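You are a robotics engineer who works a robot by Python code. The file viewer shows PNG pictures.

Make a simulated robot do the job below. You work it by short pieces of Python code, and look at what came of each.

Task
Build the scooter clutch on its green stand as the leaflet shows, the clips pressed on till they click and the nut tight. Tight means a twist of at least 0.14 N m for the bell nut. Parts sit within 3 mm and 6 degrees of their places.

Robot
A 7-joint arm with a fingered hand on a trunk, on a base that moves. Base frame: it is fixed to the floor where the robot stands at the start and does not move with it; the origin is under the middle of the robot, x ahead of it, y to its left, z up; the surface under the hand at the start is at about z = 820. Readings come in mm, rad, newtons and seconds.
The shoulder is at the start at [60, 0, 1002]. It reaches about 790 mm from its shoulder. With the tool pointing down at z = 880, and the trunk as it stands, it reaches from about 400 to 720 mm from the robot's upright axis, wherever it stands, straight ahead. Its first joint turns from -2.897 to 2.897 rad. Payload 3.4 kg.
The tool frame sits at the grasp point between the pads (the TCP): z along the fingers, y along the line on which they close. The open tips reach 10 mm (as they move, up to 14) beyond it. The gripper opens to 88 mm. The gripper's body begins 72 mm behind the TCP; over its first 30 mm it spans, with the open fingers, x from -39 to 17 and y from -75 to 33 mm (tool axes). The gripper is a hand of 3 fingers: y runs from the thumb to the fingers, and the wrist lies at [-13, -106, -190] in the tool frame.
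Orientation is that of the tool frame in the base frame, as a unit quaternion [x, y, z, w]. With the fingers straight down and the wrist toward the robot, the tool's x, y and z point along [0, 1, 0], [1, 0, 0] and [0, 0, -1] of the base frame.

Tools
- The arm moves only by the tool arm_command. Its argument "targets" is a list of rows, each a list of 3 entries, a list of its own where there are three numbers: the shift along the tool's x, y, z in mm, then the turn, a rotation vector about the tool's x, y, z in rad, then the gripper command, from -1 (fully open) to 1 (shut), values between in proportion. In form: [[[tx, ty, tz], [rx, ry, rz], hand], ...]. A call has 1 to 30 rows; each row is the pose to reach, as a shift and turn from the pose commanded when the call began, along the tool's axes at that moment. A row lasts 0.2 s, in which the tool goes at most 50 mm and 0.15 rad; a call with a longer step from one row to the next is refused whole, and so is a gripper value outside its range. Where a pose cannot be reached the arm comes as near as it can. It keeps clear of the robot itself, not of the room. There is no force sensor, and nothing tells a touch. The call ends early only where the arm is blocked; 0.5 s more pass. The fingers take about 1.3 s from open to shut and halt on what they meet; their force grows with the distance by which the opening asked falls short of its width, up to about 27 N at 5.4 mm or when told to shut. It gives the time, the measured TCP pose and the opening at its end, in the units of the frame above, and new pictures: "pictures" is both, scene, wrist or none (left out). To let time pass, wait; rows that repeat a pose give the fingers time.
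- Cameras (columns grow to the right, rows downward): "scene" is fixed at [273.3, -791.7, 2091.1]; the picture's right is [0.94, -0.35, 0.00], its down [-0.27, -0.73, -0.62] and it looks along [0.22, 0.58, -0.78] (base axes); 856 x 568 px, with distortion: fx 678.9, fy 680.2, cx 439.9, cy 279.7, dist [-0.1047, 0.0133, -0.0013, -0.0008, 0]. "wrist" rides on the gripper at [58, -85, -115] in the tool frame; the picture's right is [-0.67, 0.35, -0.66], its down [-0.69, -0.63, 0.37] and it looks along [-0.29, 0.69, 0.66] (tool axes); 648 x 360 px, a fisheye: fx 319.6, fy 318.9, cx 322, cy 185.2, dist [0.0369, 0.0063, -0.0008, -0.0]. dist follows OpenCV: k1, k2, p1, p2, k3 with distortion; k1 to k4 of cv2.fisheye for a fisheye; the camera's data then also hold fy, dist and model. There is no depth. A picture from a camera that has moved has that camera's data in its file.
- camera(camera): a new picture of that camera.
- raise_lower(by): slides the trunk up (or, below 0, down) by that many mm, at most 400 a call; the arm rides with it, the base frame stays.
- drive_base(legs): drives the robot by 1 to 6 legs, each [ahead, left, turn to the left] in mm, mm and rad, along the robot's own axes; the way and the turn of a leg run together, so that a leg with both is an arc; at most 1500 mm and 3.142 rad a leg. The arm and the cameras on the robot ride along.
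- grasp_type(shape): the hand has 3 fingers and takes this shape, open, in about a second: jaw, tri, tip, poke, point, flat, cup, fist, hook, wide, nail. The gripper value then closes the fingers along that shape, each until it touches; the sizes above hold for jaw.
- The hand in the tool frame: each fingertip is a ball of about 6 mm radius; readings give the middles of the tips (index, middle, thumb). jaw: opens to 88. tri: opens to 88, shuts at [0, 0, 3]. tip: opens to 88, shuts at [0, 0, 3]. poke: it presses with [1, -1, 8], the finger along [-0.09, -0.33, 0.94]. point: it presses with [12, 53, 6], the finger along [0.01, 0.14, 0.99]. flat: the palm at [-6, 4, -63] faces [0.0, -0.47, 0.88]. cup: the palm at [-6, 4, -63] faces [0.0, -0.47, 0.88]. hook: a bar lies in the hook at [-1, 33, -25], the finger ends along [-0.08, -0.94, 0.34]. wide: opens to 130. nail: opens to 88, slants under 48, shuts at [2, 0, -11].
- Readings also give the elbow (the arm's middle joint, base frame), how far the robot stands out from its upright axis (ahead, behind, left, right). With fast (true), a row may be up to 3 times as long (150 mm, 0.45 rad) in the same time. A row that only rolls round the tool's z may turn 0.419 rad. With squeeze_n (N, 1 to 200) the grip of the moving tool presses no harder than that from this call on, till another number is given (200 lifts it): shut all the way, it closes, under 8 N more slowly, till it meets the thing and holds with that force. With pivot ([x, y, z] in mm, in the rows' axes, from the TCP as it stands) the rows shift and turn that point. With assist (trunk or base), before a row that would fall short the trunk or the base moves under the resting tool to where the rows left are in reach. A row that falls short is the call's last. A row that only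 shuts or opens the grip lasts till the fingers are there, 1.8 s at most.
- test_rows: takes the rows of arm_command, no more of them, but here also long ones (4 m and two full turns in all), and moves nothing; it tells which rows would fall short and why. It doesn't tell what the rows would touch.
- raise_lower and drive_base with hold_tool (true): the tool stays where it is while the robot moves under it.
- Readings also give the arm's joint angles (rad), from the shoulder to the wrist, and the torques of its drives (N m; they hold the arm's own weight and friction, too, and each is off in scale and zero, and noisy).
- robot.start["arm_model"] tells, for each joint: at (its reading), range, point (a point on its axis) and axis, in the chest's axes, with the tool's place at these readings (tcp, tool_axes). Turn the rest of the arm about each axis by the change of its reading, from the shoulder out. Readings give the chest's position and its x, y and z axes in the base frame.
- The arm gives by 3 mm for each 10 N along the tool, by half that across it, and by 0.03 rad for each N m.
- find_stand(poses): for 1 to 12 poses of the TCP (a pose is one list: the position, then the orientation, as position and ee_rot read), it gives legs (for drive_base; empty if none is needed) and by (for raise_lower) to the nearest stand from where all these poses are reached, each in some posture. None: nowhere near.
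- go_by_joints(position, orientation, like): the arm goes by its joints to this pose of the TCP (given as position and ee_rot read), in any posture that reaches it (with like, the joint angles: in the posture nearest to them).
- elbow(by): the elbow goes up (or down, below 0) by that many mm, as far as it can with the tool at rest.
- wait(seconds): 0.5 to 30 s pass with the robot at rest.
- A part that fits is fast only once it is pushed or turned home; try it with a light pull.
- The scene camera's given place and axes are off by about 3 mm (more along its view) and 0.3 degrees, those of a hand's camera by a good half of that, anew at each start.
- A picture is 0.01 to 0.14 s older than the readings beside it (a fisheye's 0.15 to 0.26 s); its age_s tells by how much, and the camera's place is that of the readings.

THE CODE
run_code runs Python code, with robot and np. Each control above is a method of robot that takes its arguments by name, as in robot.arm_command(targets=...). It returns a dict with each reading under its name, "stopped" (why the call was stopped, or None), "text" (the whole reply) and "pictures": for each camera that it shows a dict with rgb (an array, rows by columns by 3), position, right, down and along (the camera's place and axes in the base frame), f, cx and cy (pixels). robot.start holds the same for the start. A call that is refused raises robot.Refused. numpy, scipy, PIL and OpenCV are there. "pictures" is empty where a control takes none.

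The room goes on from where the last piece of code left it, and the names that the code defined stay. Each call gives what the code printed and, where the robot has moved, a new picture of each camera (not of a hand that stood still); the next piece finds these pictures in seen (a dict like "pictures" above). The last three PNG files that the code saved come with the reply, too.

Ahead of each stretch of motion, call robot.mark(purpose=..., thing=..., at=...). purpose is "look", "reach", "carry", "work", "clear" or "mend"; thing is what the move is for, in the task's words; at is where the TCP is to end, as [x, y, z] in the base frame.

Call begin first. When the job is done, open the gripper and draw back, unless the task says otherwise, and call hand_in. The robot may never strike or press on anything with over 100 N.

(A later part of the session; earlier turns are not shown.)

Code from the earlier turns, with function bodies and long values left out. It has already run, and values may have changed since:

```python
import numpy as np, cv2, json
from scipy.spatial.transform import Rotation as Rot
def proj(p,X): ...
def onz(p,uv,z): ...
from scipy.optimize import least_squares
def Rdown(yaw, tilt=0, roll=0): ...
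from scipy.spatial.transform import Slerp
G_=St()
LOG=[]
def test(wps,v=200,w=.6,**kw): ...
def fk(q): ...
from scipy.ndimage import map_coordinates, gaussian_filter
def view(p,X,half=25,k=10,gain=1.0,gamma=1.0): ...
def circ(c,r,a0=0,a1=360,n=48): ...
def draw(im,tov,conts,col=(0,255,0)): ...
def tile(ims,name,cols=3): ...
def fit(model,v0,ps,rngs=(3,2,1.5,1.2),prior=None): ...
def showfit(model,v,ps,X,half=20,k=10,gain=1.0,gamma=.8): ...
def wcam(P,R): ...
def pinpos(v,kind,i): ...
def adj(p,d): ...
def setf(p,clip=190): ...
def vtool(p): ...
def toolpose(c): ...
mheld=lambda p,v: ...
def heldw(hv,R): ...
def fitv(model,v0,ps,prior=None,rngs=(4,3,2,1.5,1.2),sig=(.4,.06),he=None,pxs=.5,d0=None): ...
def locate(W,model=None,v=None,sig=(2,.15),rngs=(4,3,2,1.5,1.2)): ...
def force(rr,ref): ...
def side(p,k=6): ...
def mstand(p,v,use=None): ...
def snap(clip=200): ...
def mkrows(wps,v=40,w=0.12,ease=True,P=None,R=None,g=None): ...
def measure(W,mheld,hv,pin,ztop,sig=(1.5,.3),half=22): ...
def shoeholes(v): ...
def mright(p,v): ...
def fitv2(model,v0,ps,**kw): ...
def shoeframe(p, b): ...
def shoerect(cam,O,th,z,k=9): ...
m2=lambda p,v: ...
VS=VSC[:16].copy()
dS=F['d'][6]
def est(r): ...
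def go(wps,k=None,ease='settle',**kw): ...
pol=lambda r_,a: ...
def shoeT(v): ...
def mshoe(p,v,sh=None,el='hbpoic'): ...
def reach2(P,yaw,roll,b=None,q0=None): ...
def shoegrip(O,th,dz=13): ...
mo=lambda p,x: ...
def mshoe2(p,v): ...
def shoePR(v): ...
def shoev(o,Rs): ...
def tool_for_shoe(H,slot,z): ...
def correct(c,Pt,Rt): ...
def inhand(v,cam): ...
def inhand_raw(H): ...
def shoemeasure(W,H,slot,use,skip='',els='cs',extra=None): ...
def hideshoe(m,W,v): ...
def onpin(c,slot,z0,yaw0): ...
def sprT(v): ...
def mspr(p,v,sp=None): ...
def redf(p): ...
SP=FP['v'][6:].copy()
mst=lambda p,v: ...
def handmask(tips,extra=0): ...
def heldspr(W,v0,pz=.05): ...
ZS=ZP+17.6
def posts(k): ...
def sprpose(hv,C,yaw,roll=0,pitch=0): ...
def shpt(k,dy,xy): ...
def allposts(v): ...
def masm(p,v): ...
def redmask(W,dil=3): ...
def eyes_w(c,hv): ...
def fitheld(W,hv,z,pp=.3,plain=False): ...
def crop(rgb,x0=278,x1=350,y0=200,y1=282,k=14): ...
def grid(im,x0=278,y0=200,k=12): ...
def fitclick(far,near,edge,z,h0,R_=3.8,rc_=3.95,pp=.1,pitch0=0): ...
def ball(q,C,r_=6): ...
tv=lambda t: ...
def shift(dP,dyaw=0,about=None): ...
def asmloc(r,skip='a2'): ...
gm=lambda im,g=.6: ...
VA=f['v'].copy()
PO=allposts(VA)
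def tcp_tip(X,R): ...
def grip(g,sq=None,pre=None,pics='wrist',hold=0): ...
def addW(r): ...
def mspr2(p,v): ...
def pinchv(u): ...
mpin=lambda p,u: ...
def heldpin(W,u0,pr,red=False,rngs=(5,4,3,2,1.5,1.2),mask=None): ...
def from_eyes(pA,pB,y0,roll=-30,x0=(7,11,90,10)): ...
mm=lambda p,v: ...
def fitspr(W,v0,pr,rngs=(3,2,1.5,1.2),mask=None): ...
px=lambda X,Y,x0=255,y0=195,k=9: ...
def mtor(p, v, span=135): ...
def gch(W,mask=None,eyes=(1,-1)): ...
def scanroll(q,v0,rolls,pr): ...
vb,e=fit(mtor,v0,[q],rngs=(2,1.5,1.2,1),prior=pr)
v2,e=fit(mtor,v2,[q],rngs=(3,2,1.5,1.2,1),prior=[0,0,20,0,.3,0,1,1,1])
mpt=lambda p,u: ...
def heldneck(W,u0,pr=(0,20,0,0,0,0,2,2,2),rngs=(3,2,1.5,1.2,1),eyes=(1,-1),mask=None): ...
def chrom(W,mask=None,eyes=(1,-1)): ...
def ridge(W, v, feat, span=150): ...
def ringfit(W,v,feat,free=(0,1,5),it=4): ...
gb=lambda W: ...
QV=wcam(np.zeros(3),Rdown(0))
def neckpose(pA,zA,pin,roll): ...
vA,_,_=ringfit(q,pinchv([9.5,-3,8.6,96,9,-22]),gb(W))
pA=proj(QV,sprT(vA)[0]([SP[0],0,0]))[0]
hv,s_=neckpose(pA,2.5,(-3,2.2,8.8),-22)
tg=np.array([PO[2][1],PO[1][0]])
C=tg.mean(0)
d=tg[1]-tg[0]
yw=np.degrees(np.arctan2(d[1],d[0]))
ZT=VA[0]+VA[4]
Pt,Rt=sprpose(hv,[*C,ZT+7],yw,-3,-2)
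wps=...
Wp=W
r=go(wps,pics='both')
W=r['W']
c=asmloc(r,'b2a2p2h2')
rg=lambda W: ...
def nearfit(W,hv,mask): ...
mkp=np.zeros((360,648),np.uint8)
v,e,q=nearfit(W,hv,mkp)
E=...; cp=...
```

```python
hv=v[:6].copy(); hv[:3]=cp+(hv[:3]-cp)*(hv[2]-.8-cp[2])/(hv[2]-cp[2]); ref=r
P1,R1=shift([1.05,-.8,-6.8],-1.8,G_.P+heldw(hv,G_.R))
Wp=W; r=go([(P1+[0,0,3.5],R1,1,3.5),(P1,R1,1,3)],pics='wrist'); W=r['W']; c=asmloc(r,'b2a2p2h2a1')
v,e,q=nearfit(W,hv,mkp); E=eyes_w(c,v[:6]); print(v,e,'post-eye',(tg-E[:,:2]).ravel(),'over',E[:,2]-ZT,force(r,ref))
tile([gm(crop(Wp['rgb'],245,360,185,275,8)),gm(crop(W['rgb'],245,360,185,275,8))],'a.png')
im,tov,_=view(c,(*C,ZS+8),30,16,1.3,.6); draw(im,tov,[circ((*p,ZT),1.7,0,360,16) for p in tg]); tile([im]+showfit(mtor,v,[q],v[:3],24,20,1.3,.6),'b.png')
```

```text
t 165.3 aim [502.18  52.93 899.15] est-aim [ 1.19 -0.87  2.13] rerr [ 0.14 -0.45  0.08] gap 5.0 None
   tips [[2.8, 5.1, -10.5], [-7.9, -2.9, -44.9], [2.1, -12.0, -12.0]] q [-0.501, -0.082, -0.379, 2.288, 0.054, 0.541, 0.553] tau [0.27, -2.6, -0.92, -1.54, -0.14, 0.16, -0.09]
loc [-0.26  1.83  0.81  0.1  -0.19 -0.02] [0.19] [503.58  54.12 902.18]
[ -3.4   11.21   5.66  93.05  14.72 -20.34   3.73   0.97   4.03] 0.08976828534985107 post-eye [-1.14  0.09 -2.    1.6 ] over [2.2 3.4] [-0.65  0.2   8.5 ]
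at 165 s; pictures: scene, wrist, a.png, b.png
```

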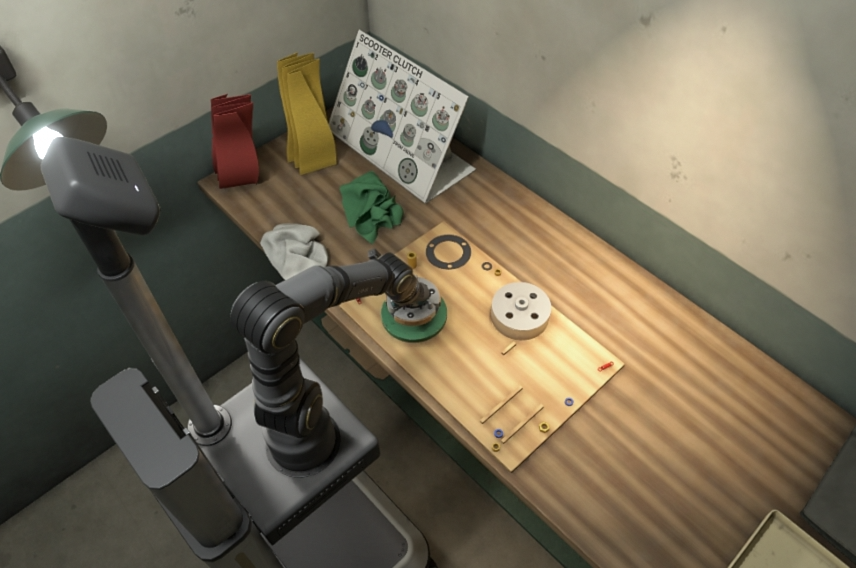

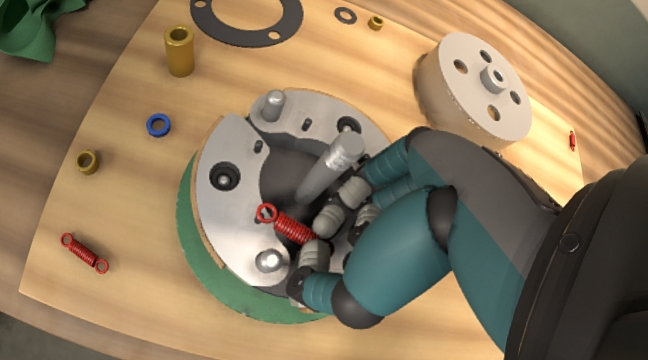

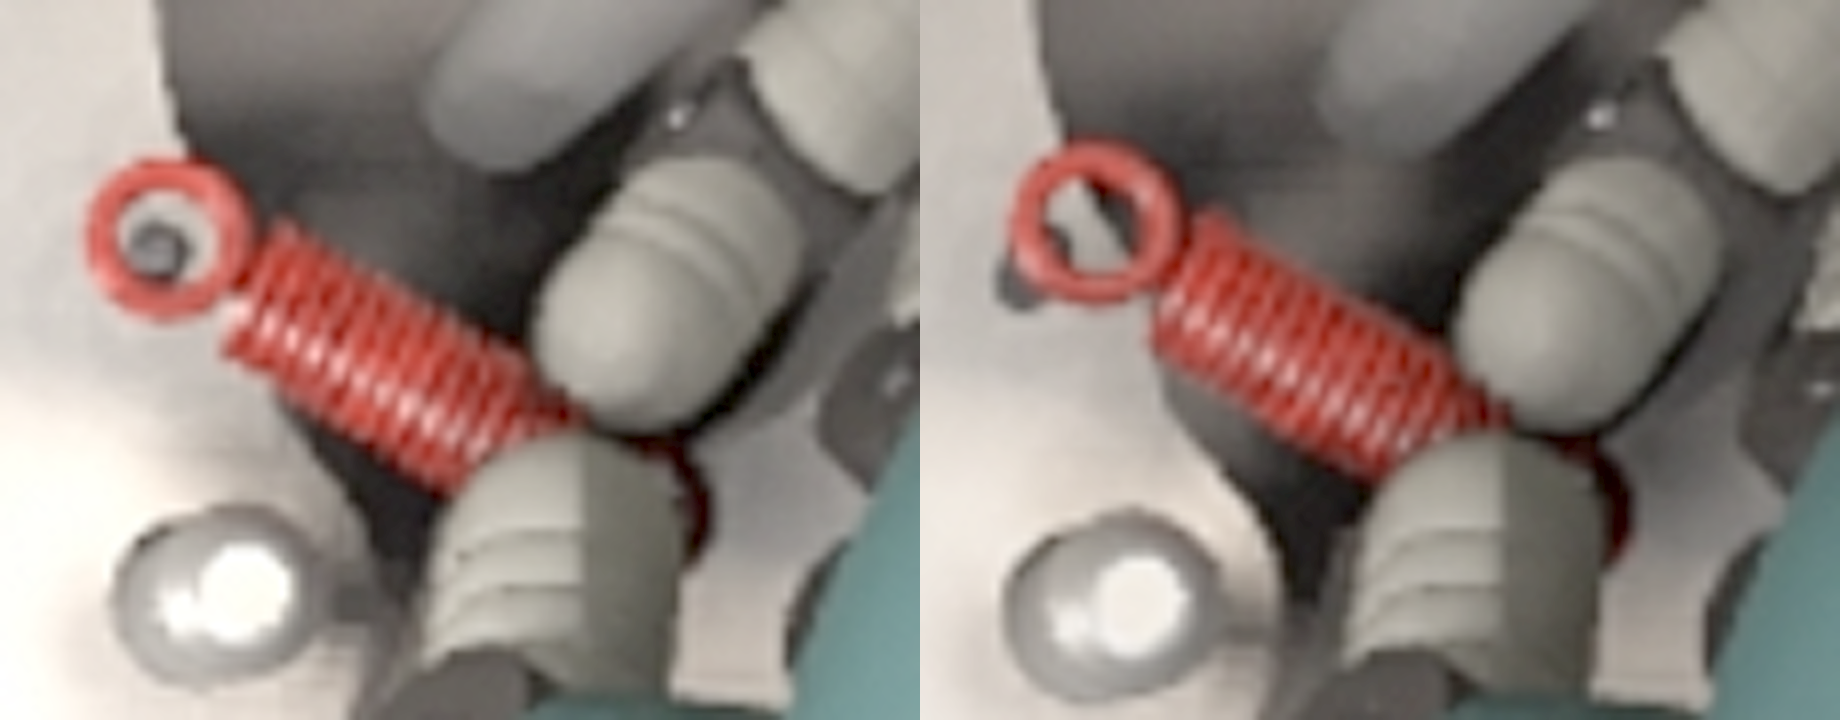

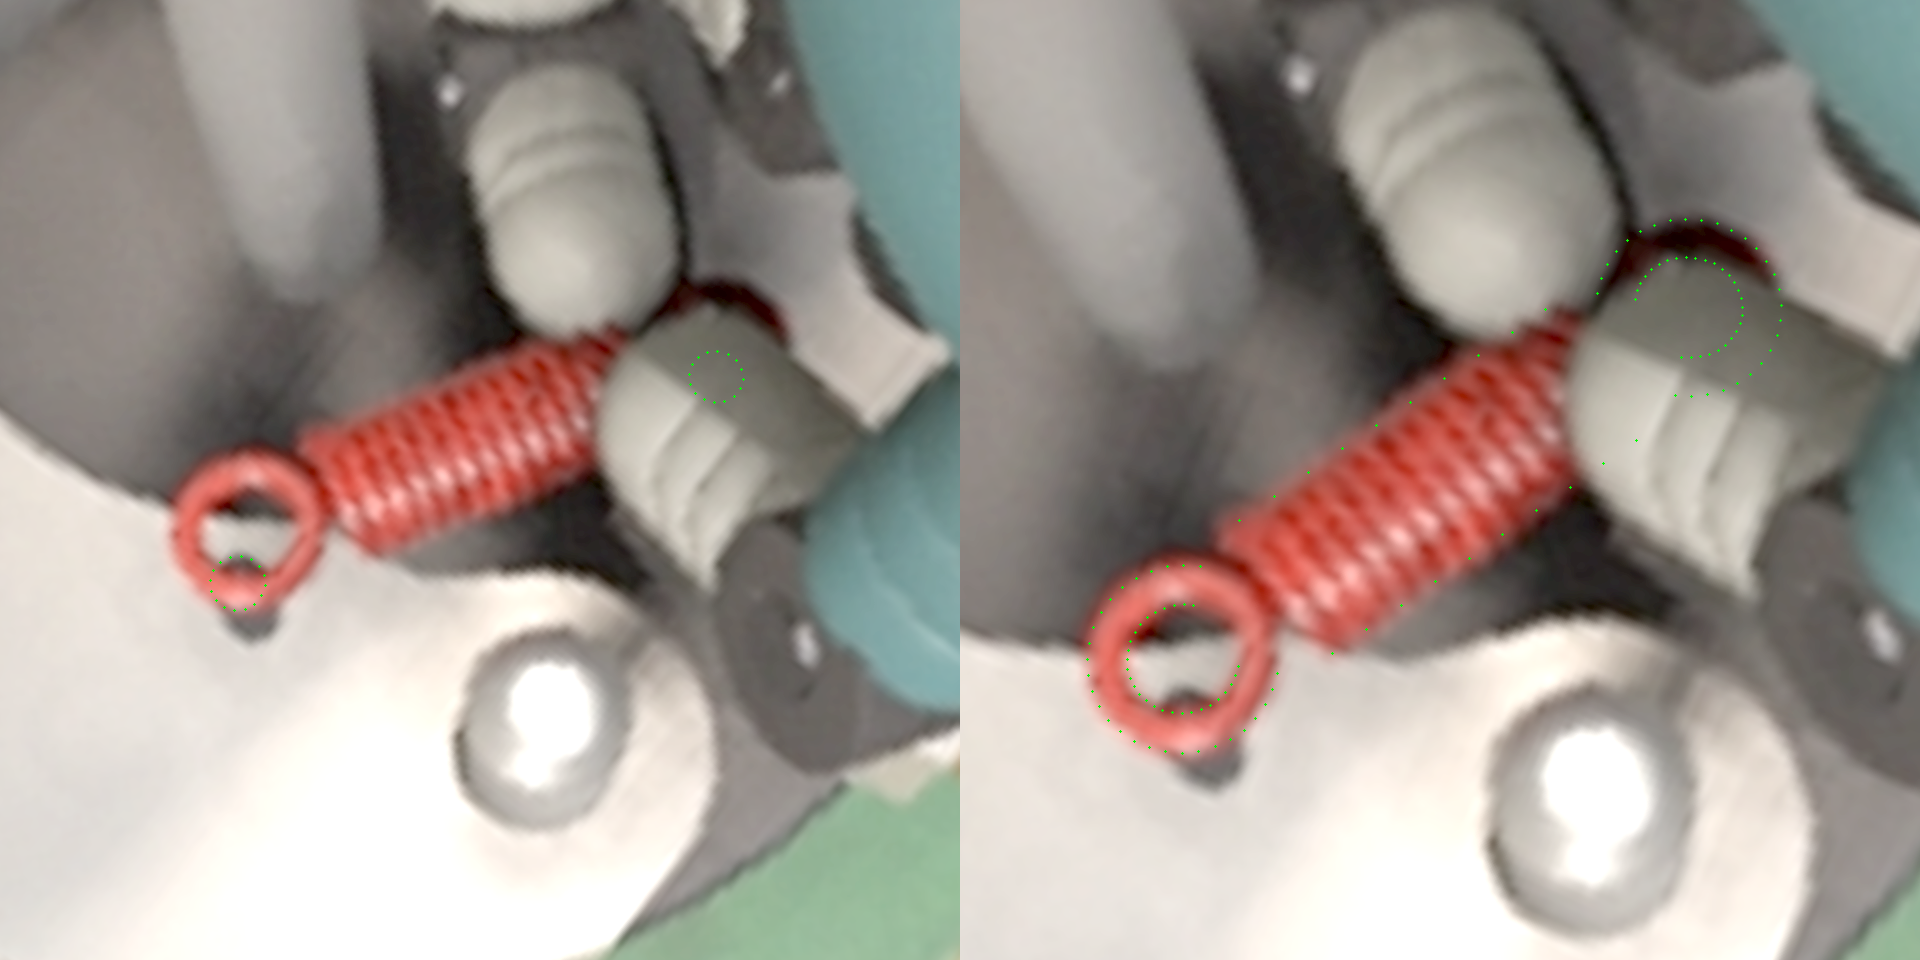

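```python
def forceat(rr,ref,X):
    q=np.array(rr['joint angles']);x,Rx,ps,ax=fk(q); Cx=np.array(rr['chest axes']); xx=x+Cx@(np.array(X)-np.array(rr['position'])); J=np.cross(ax,(xx-ps)/1000)
    dt=np.array(rr['joint torques'])-np.array(ref['joint torques']); wt=1/np.array([.3,.5,.3,.3,.08,.08,.04])
    f,res=np.linalg.lstsq(J*wt[:,None],-dt*wt,rcond=None)[:2]; return Cx.T@f,res
for n,X in dict(postA2=[537,35,908],shaft=[530,65,952],postB2=[503,48,908],pin1=[486,62,918],pin2=[553,33,918]).items(): print(n,forceat(r,ref,X))
Pe,Re=toolpose(c)
for n,X in dict(postA2=[*PO[2][0],ZT],shaft=[*VS[:2],952.1],pin2=[*pinpos(VS,'p',2),918],pin1=[*pinpos(VS,'p',1),918]).items(): print(n,Re.T@(np.array(X)-Pe))
tile([view(c,(525,50,930),45,11,1.6,.55)[0],view(r['S'],(525,50,920),60,8,1.5,.6)[0]] if 'S' in r else [view(c,(525,50,930),45,11,1.6,.55)[0],view(adj(robot.camera(camera='scene')['pictures']['scene'],dS),(525,50,920),60,8,1.5,.6)[0]],'a.png')
```

```text
postA2 (array([-1.91,  0.53,  9.03]), array([2.15]))
shaft (array([-2.  , -0.19,  8.66]), array([1.84]))
postB2 (array([-0.61,  0.33,  8.52]), array([4.51]))
pin1 (array([-0.22, -0.18,  8.1 ]), array([16.32]))
pin2 (array([-2.7 ,  0.08,  9.29]), array([8.41]))
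postA2 [-15.9   28.49 -21.83]
shaft [ 28.12   9.84 -50.39]
pin2 [-16.5   43.42 -37.75]
pin1 [ 14.2  -22.52  -5.25]
at 165 s; pictures: a.png
```

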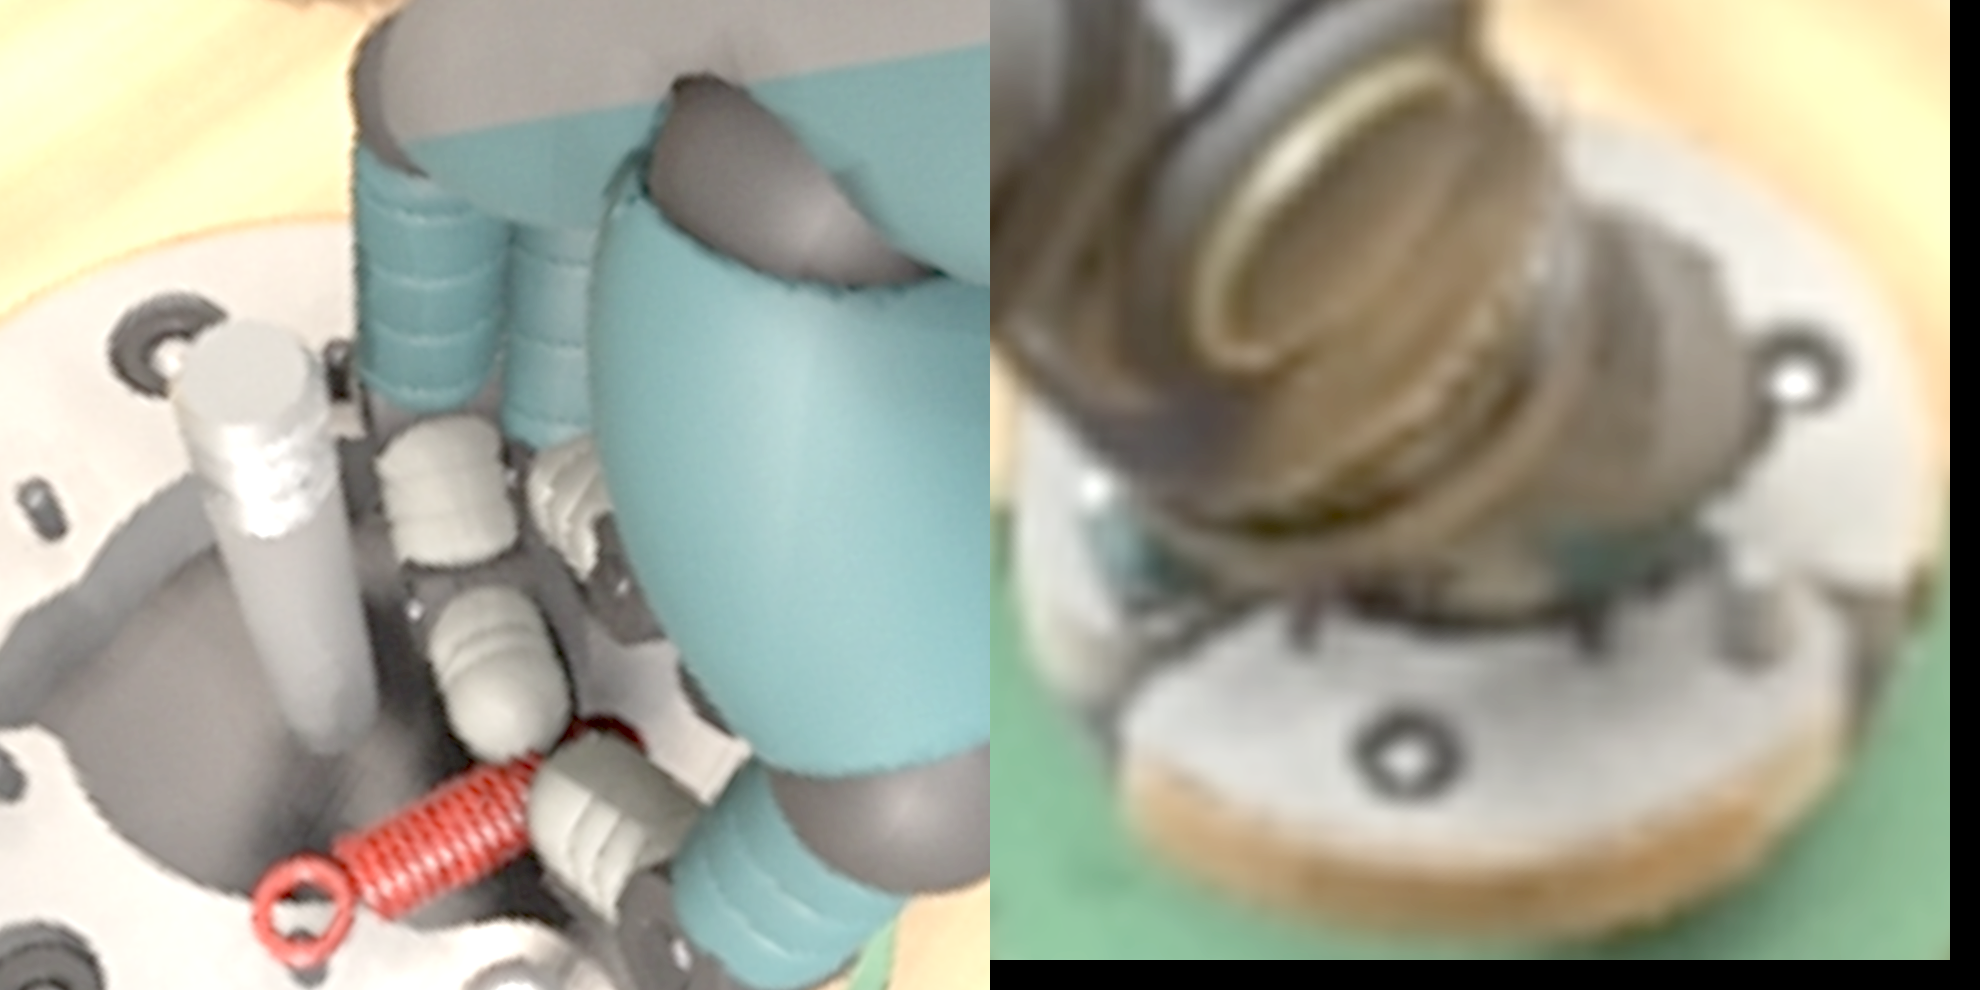

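```python
def turn_about(Q,off,dP):
    # off: pivot relative to the TCP (base axes)
    return G_.P+off-Q@off+np.array(dP),Q@G_.R
a=np.radians(yw); axs=np.array([np.cos(a),np.sin(a),0]); nrs=np.array([np.sin(a),-np.cos(a),0])
Q=(Rot.from_rotvec(-np.radians(3)*nrs)*Rot.from_rotvec(-np.radians(11)*axs)).as_matrix(); print(Q@nrs,Q@axs)
hv=v[:6].copy(); P1,R1=turn_about(Q,heldw(sprT(hv)[0]([-SP[0],0,0]),G_.R),[0,0,1.6])
Wp=W; r=go([(P1,R1,1)],v=3,w=.06,pics='wrist'); W=r['W']; c=asmloc(r,'b2a2p2h2a1')
v,e,q=nearfit(W,hv,mkp); E=eyes_w(c,v[:6]); print(v,e,'post-eye',(tg-E[:,:2]).ravel(),'over',E[:,2]-ZT,force(r,ref))
im,tov,_=view(c,(*C,ZS+8),30,16,1.3,.6); draw(im,tov,[circ((*p,ZT),1.7,0,360,16) for p in tg]); tile([im]+showfit(mtor,v,[q],v[:3],24,20,1.3,.6),'b.png')
```

```text
[0.97 0.13 0.19] [-0.12  0.99 -0.05]
t 167.0 aim [504.33  52.33 901.46] est-aim [-0.04 -0.18  0.44] rerr [0.07 0.07 0.16] gap 5.3 None
   tips [[2.8, 5.1, -10.5], [-7.6, -4.0, -43.8], [1.6, -10.9, -12.4]] q [-0.426, -0.169, -0.215, 2.412, -0.346, 0.379, 0.934] tau [-0.21, -3.96, 0.57, -3.16, -0.03, -0.16, -0.03]
loc [ 0.32  1.14  0.13  0.26  0.04 -0.19] [0.2] [504.43  53.7  901.86]
[ -2.64  11.34   5.66  91.13  14.72 -19.88   3.85   0.92   4.57] 0.10776506857462678 post-eye [-0.65  0.16 -2.34  1.57] over [1.99 1.65] [-0.86 -1.37  4.76]
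at 167 s; pictures: scene, wrist, b.png
```

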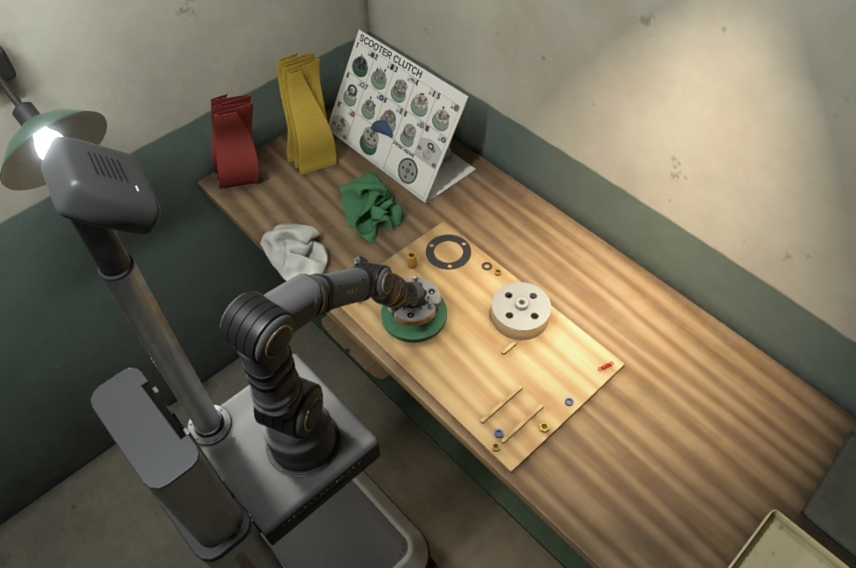

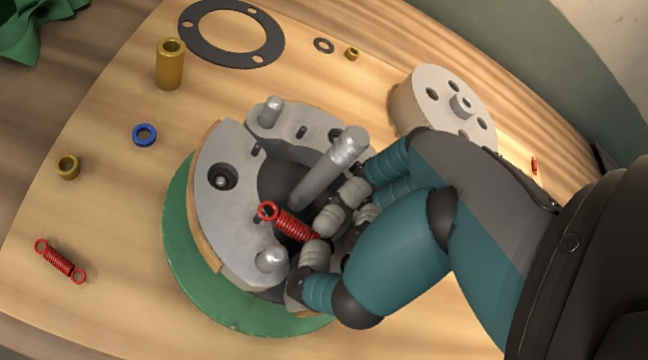

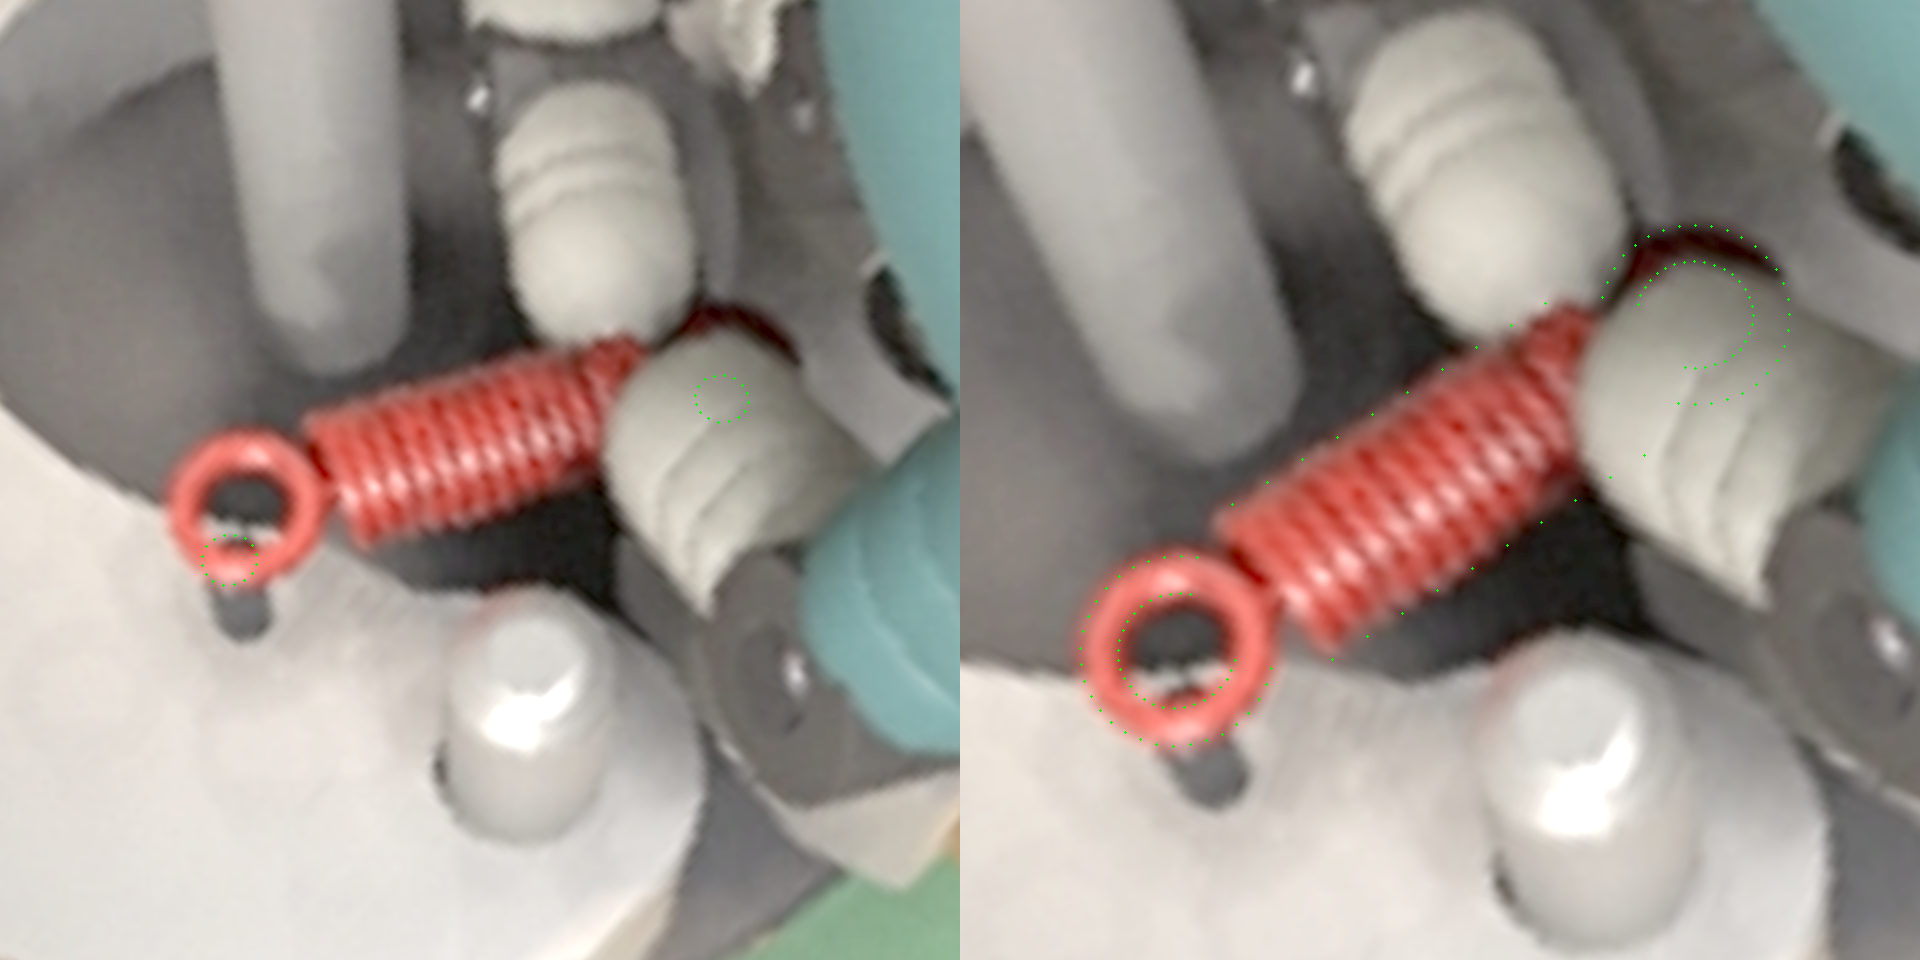

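```python
hv=v[:6].copy(); ref=r
P1,R1=shift([-.7,.85,-1.0],3.3,G_.P+heldw(sprT(hv)[0]([-SP[0],0,0]),G_.R))
def sprlook(r,hv,skip='b2a2p2h2a1'):
    W=r['W']; c=asmloc(r,skip); q=gch(vtool(W),mkp); v,e=fit(mtor,np.r_[hv,3.75,1.0,4.1],[q],rngs=(3,2,1.5,1.2,1),prior=[0,0,20,0,20,.3,8,8,8])
    E=eyes_w(c,v[:6]); print(v[:6],e,'post-eye',(tg-E[:,:2]).ravel(),'over',E[:,2]-ZT,force(r,ref))
    im,tov,_=view(c,(*tg.mean(0),ZS+8),30,16,1.3,.6); draw(im,tov,[circ((*p,ZT),1.7,0,360,16) for p in tg]); tile([im]+showfit(mtor,v,[q],v[:3],24,20,1.3,.6),'b.png')
    return W,c,v[:6],E
r=go([(P1,R1,1)],v=2,w=.05,pics='wrist'); W,c,v,E=sprlook(r,hv)
```

```text
t 167.8 aim [503.28  53.15 900.64] est-aim [-0.6   1.1  -0.38] rerr [ 0.13 -0.16 -0.04] gap 5.3 None
   tips [[2.8, 5.1, -10.5], [-7.6, -4.0, -43.8], [2.1, -11.3, -12.4]] q [-0.456, -0.169, -0.255, 2.417, -0.286, 0.356, 0.822] tau [-0.85, -3.74, -0.24, -3.52, 0.06, -0.22, -0.09]
loc [ 0.55  1.29  0.11  0.15 -0.12 -0.63] [0.25] [503.27  55.11 900.45]
[ -2.24  11.25   5.66  91.12  14.72 -19.85] 0.05451892119184089 post-eye [-0.11 -1.18 -0.35  0.37] over [0.51 0.12] [-0.15 -0.1  -0.21]
at 168 s; pictures: scene, wrist, b.png
```

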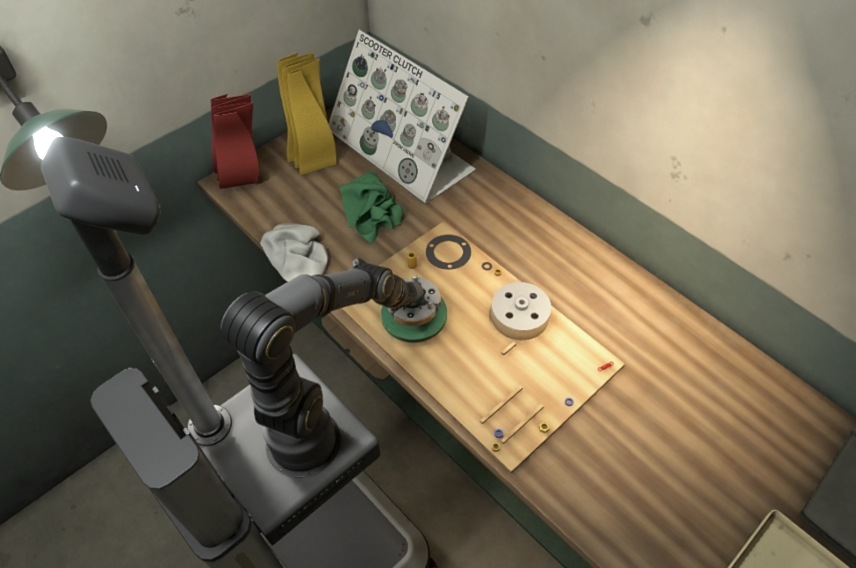

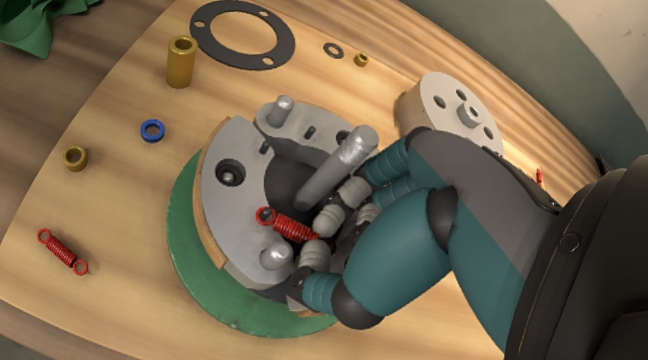

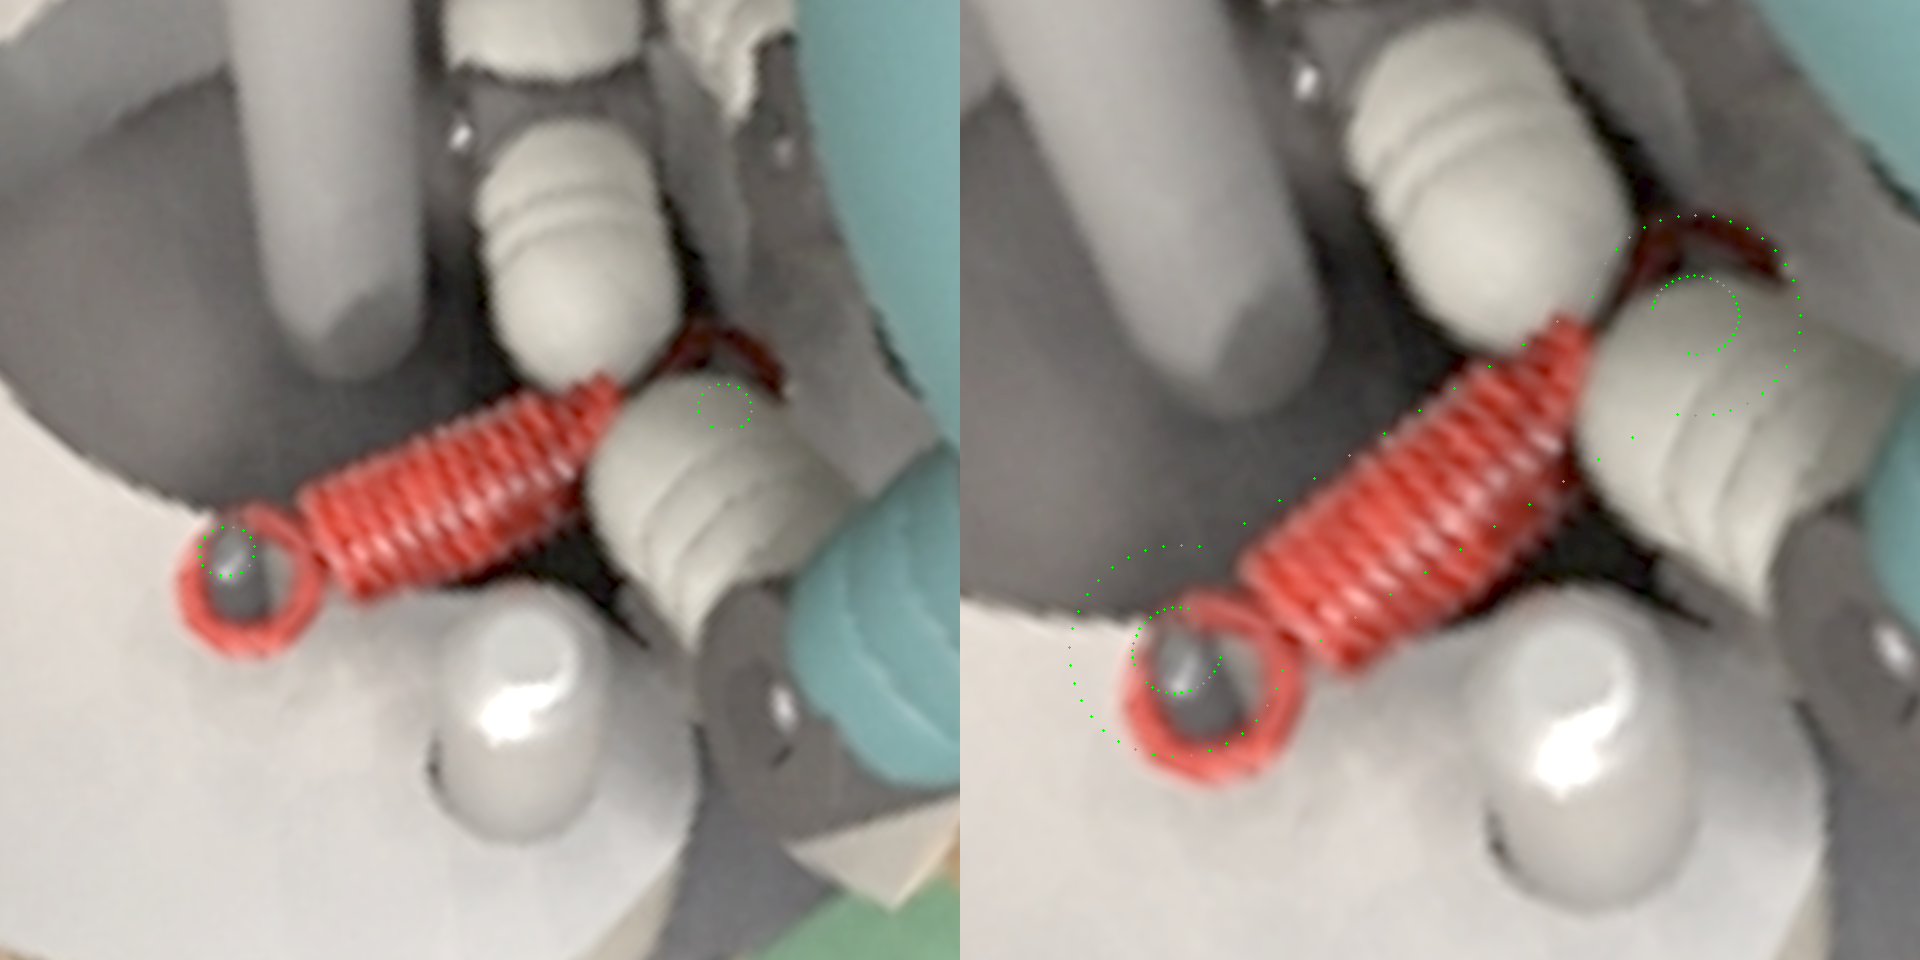

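```python
S=adj(robot.camera(camera='scene')['pictures']['scene'],dS)
im,tov,_=view(c,(*tg[0],ZT),12,36,2.2,.55); i2,tv2,_=view(S,(*tg[0],ZT),20,21.6,1.8,.6); i3=draw(i2.copy(),tv2,[circ((*tg[0],z),1.7,0,360,16) for z in (ZS,ZT)]+[circ((*PO[2][0],z),1.7,0,360,16) for z in (ZS,ZT)])
draw(im,tov,[circ((*tg[0],z),1.7,0,360,16) for z in (ZS,ZT)]); tile([im,i3],'a.png')
W['skip']='b2a2p2a1'; W['mask']=W['hmask']|redmask(W,5)
tile(showfit(masm,VA,[c],(*VS[:2],ZS+10),70,10,1.5,.6),'b.png')
```

```text
at 168 s; pictures: a.png, b.png
```

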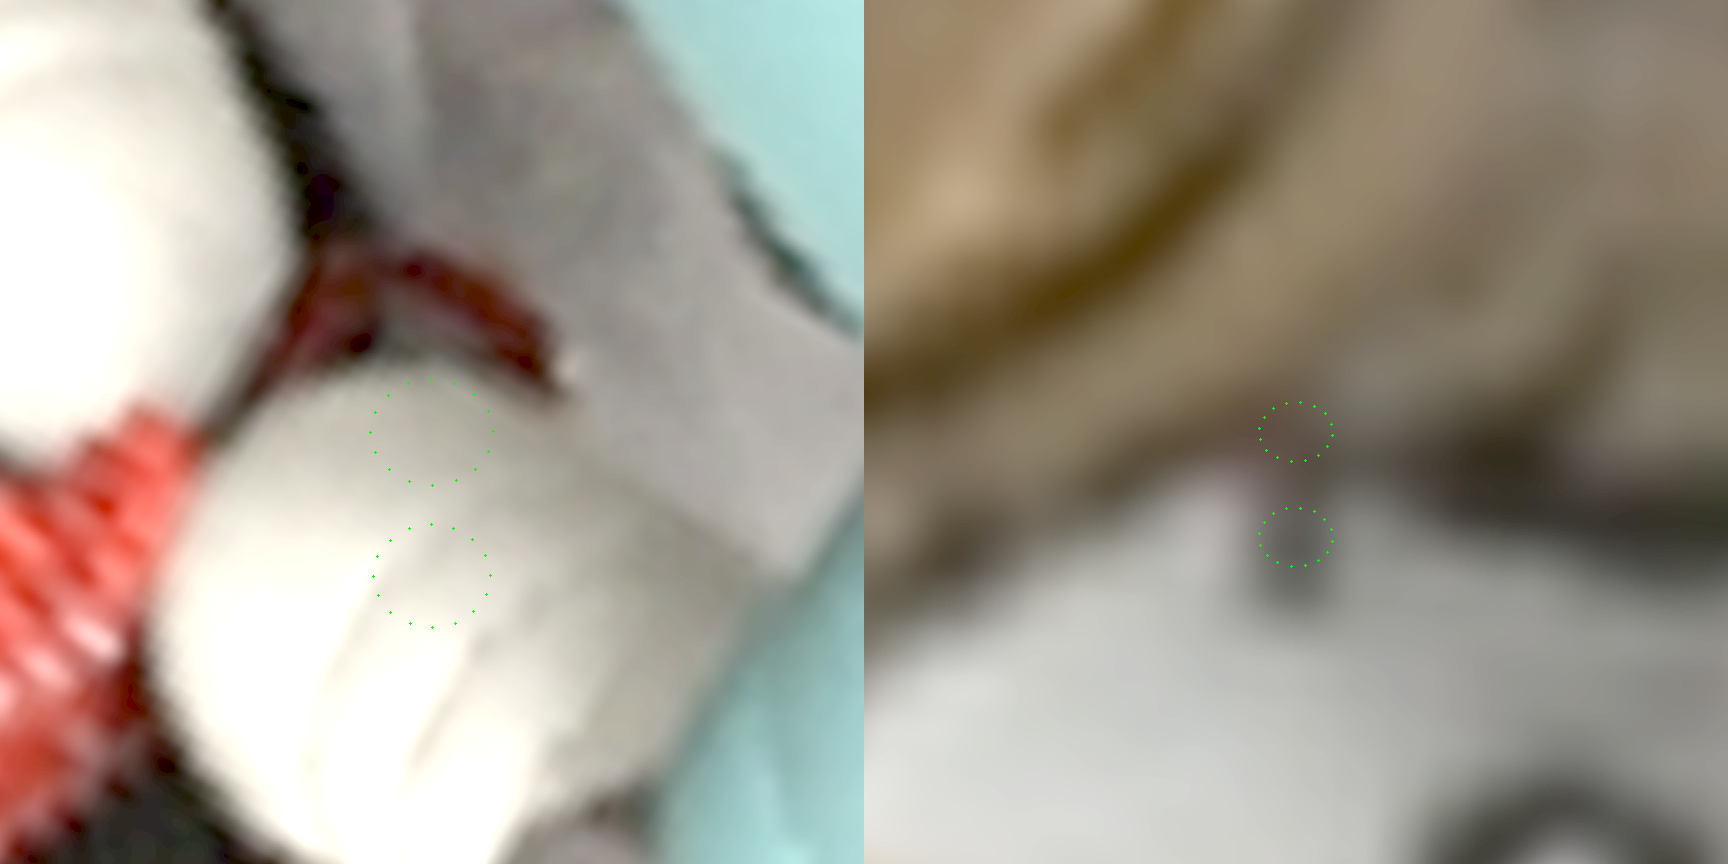

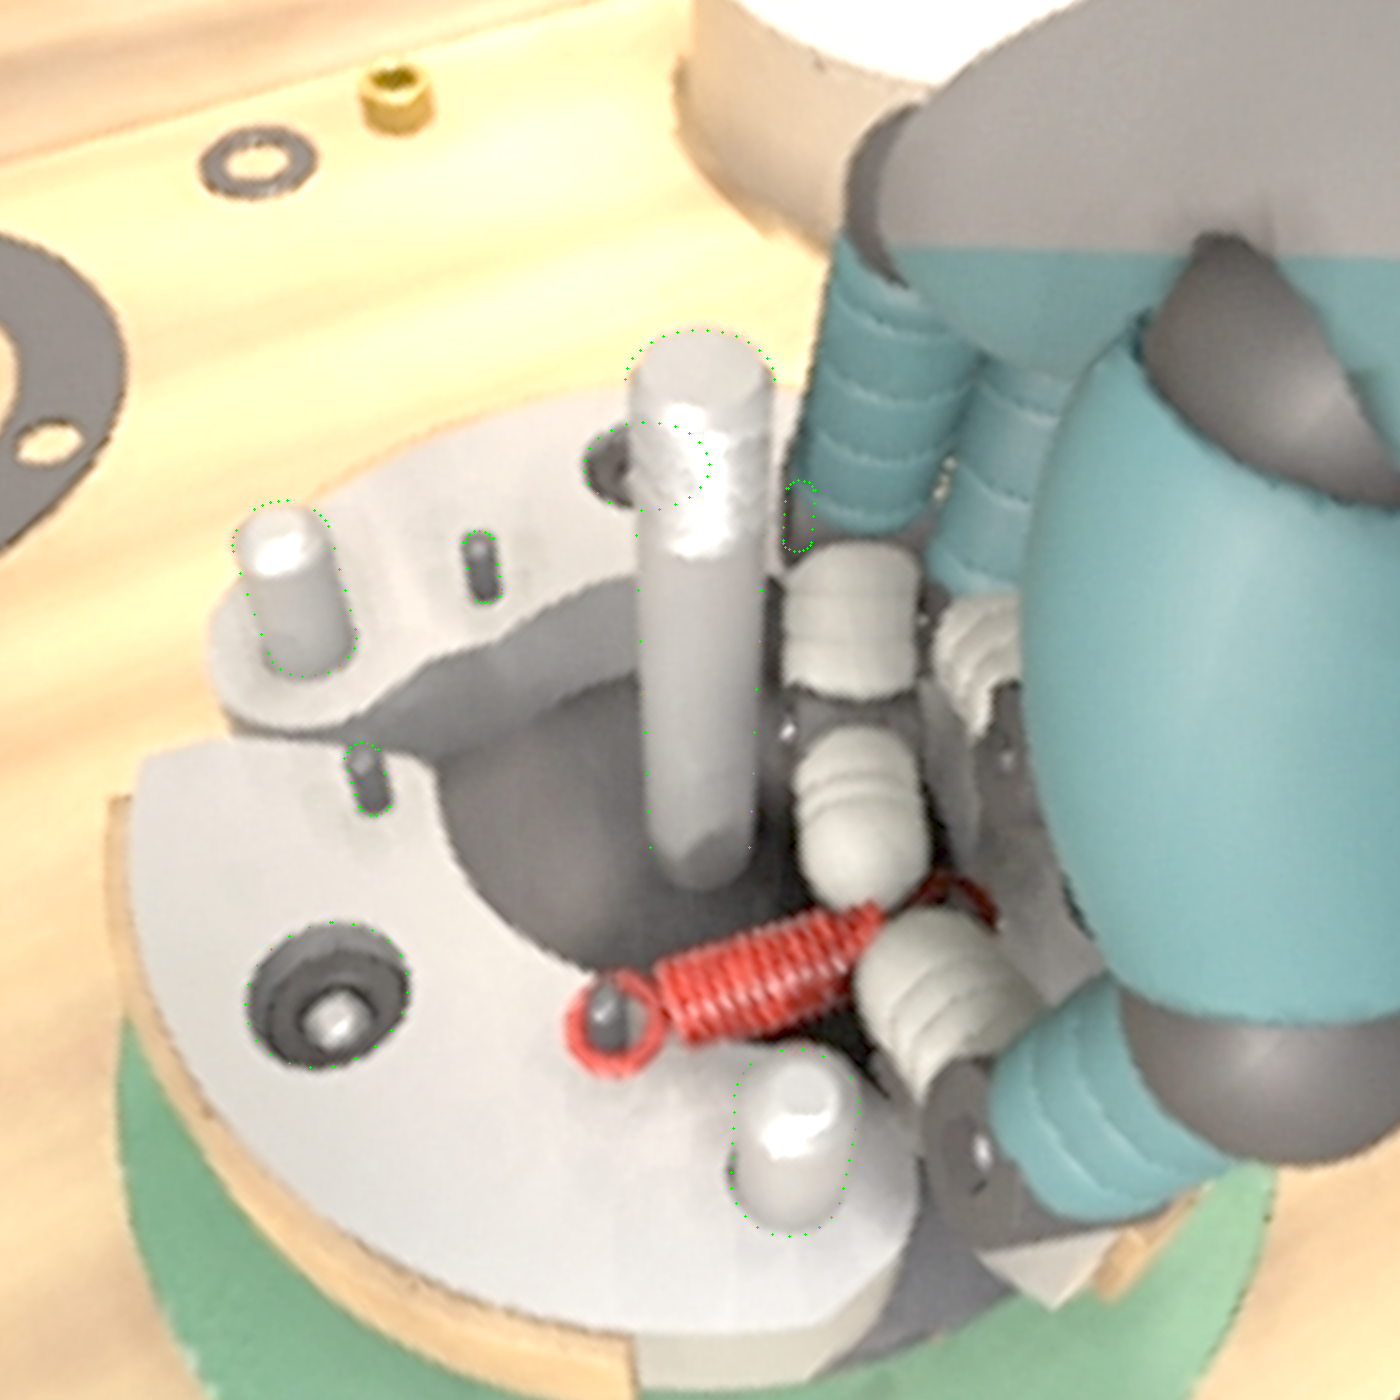

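```python
hv=np.array([-3,11.3,4.9,92,20,-20.]); Wp=W
P1,R1=shift([-.6,-.8,-3.0])
r=go([(P1,R1,1)],v=1.3,w=.05,pics='both'); W,c,v,E=sprlook(r,hv)
i2,tv2,_=view(r['S'],(*tg[0],ZT),20,16,1.8,.6)
tile([gm(crop(Wp['rgb'],245,360,185,275,7)),gm(crop(W['rgb'],245,360,185,275,7))],'a.png');tile([i2],'c.png')
```

```text
t 169.1 aim [502.44  52.78 897.48] est-aim [-0.56 -0.14 -0.38] rerr [ 0.08 -0.09 -0.03] gap 4.5 None
   tips [[2.5, 5.3, -10.2], [-7.6, -4.0, -43.8], [2.1, -11.3, -12.4]] q [-0.454, -0.164, -0.258, 2.424, -0.286, 0.342, 0.819] tau [-0.43, -4.52, 0.01, -4.49, 0.01, -0.37, -0.03]
loc [ 0.07  1.26  0.26  0.08 -0.1  -0.13] [0.22] [502.14  53.92 897.46]
[ -3.27  12.     4.9   89.43  20.   -19.15] 0.07290018678710103 post-eye [ 2.38 -0.84  1.95  0.87] over [-1.41 -4.76] [-0.07  0.5  -3.1 ]
at 169 s; pictures: scene, wrist, b.png, a.png, c.png
```

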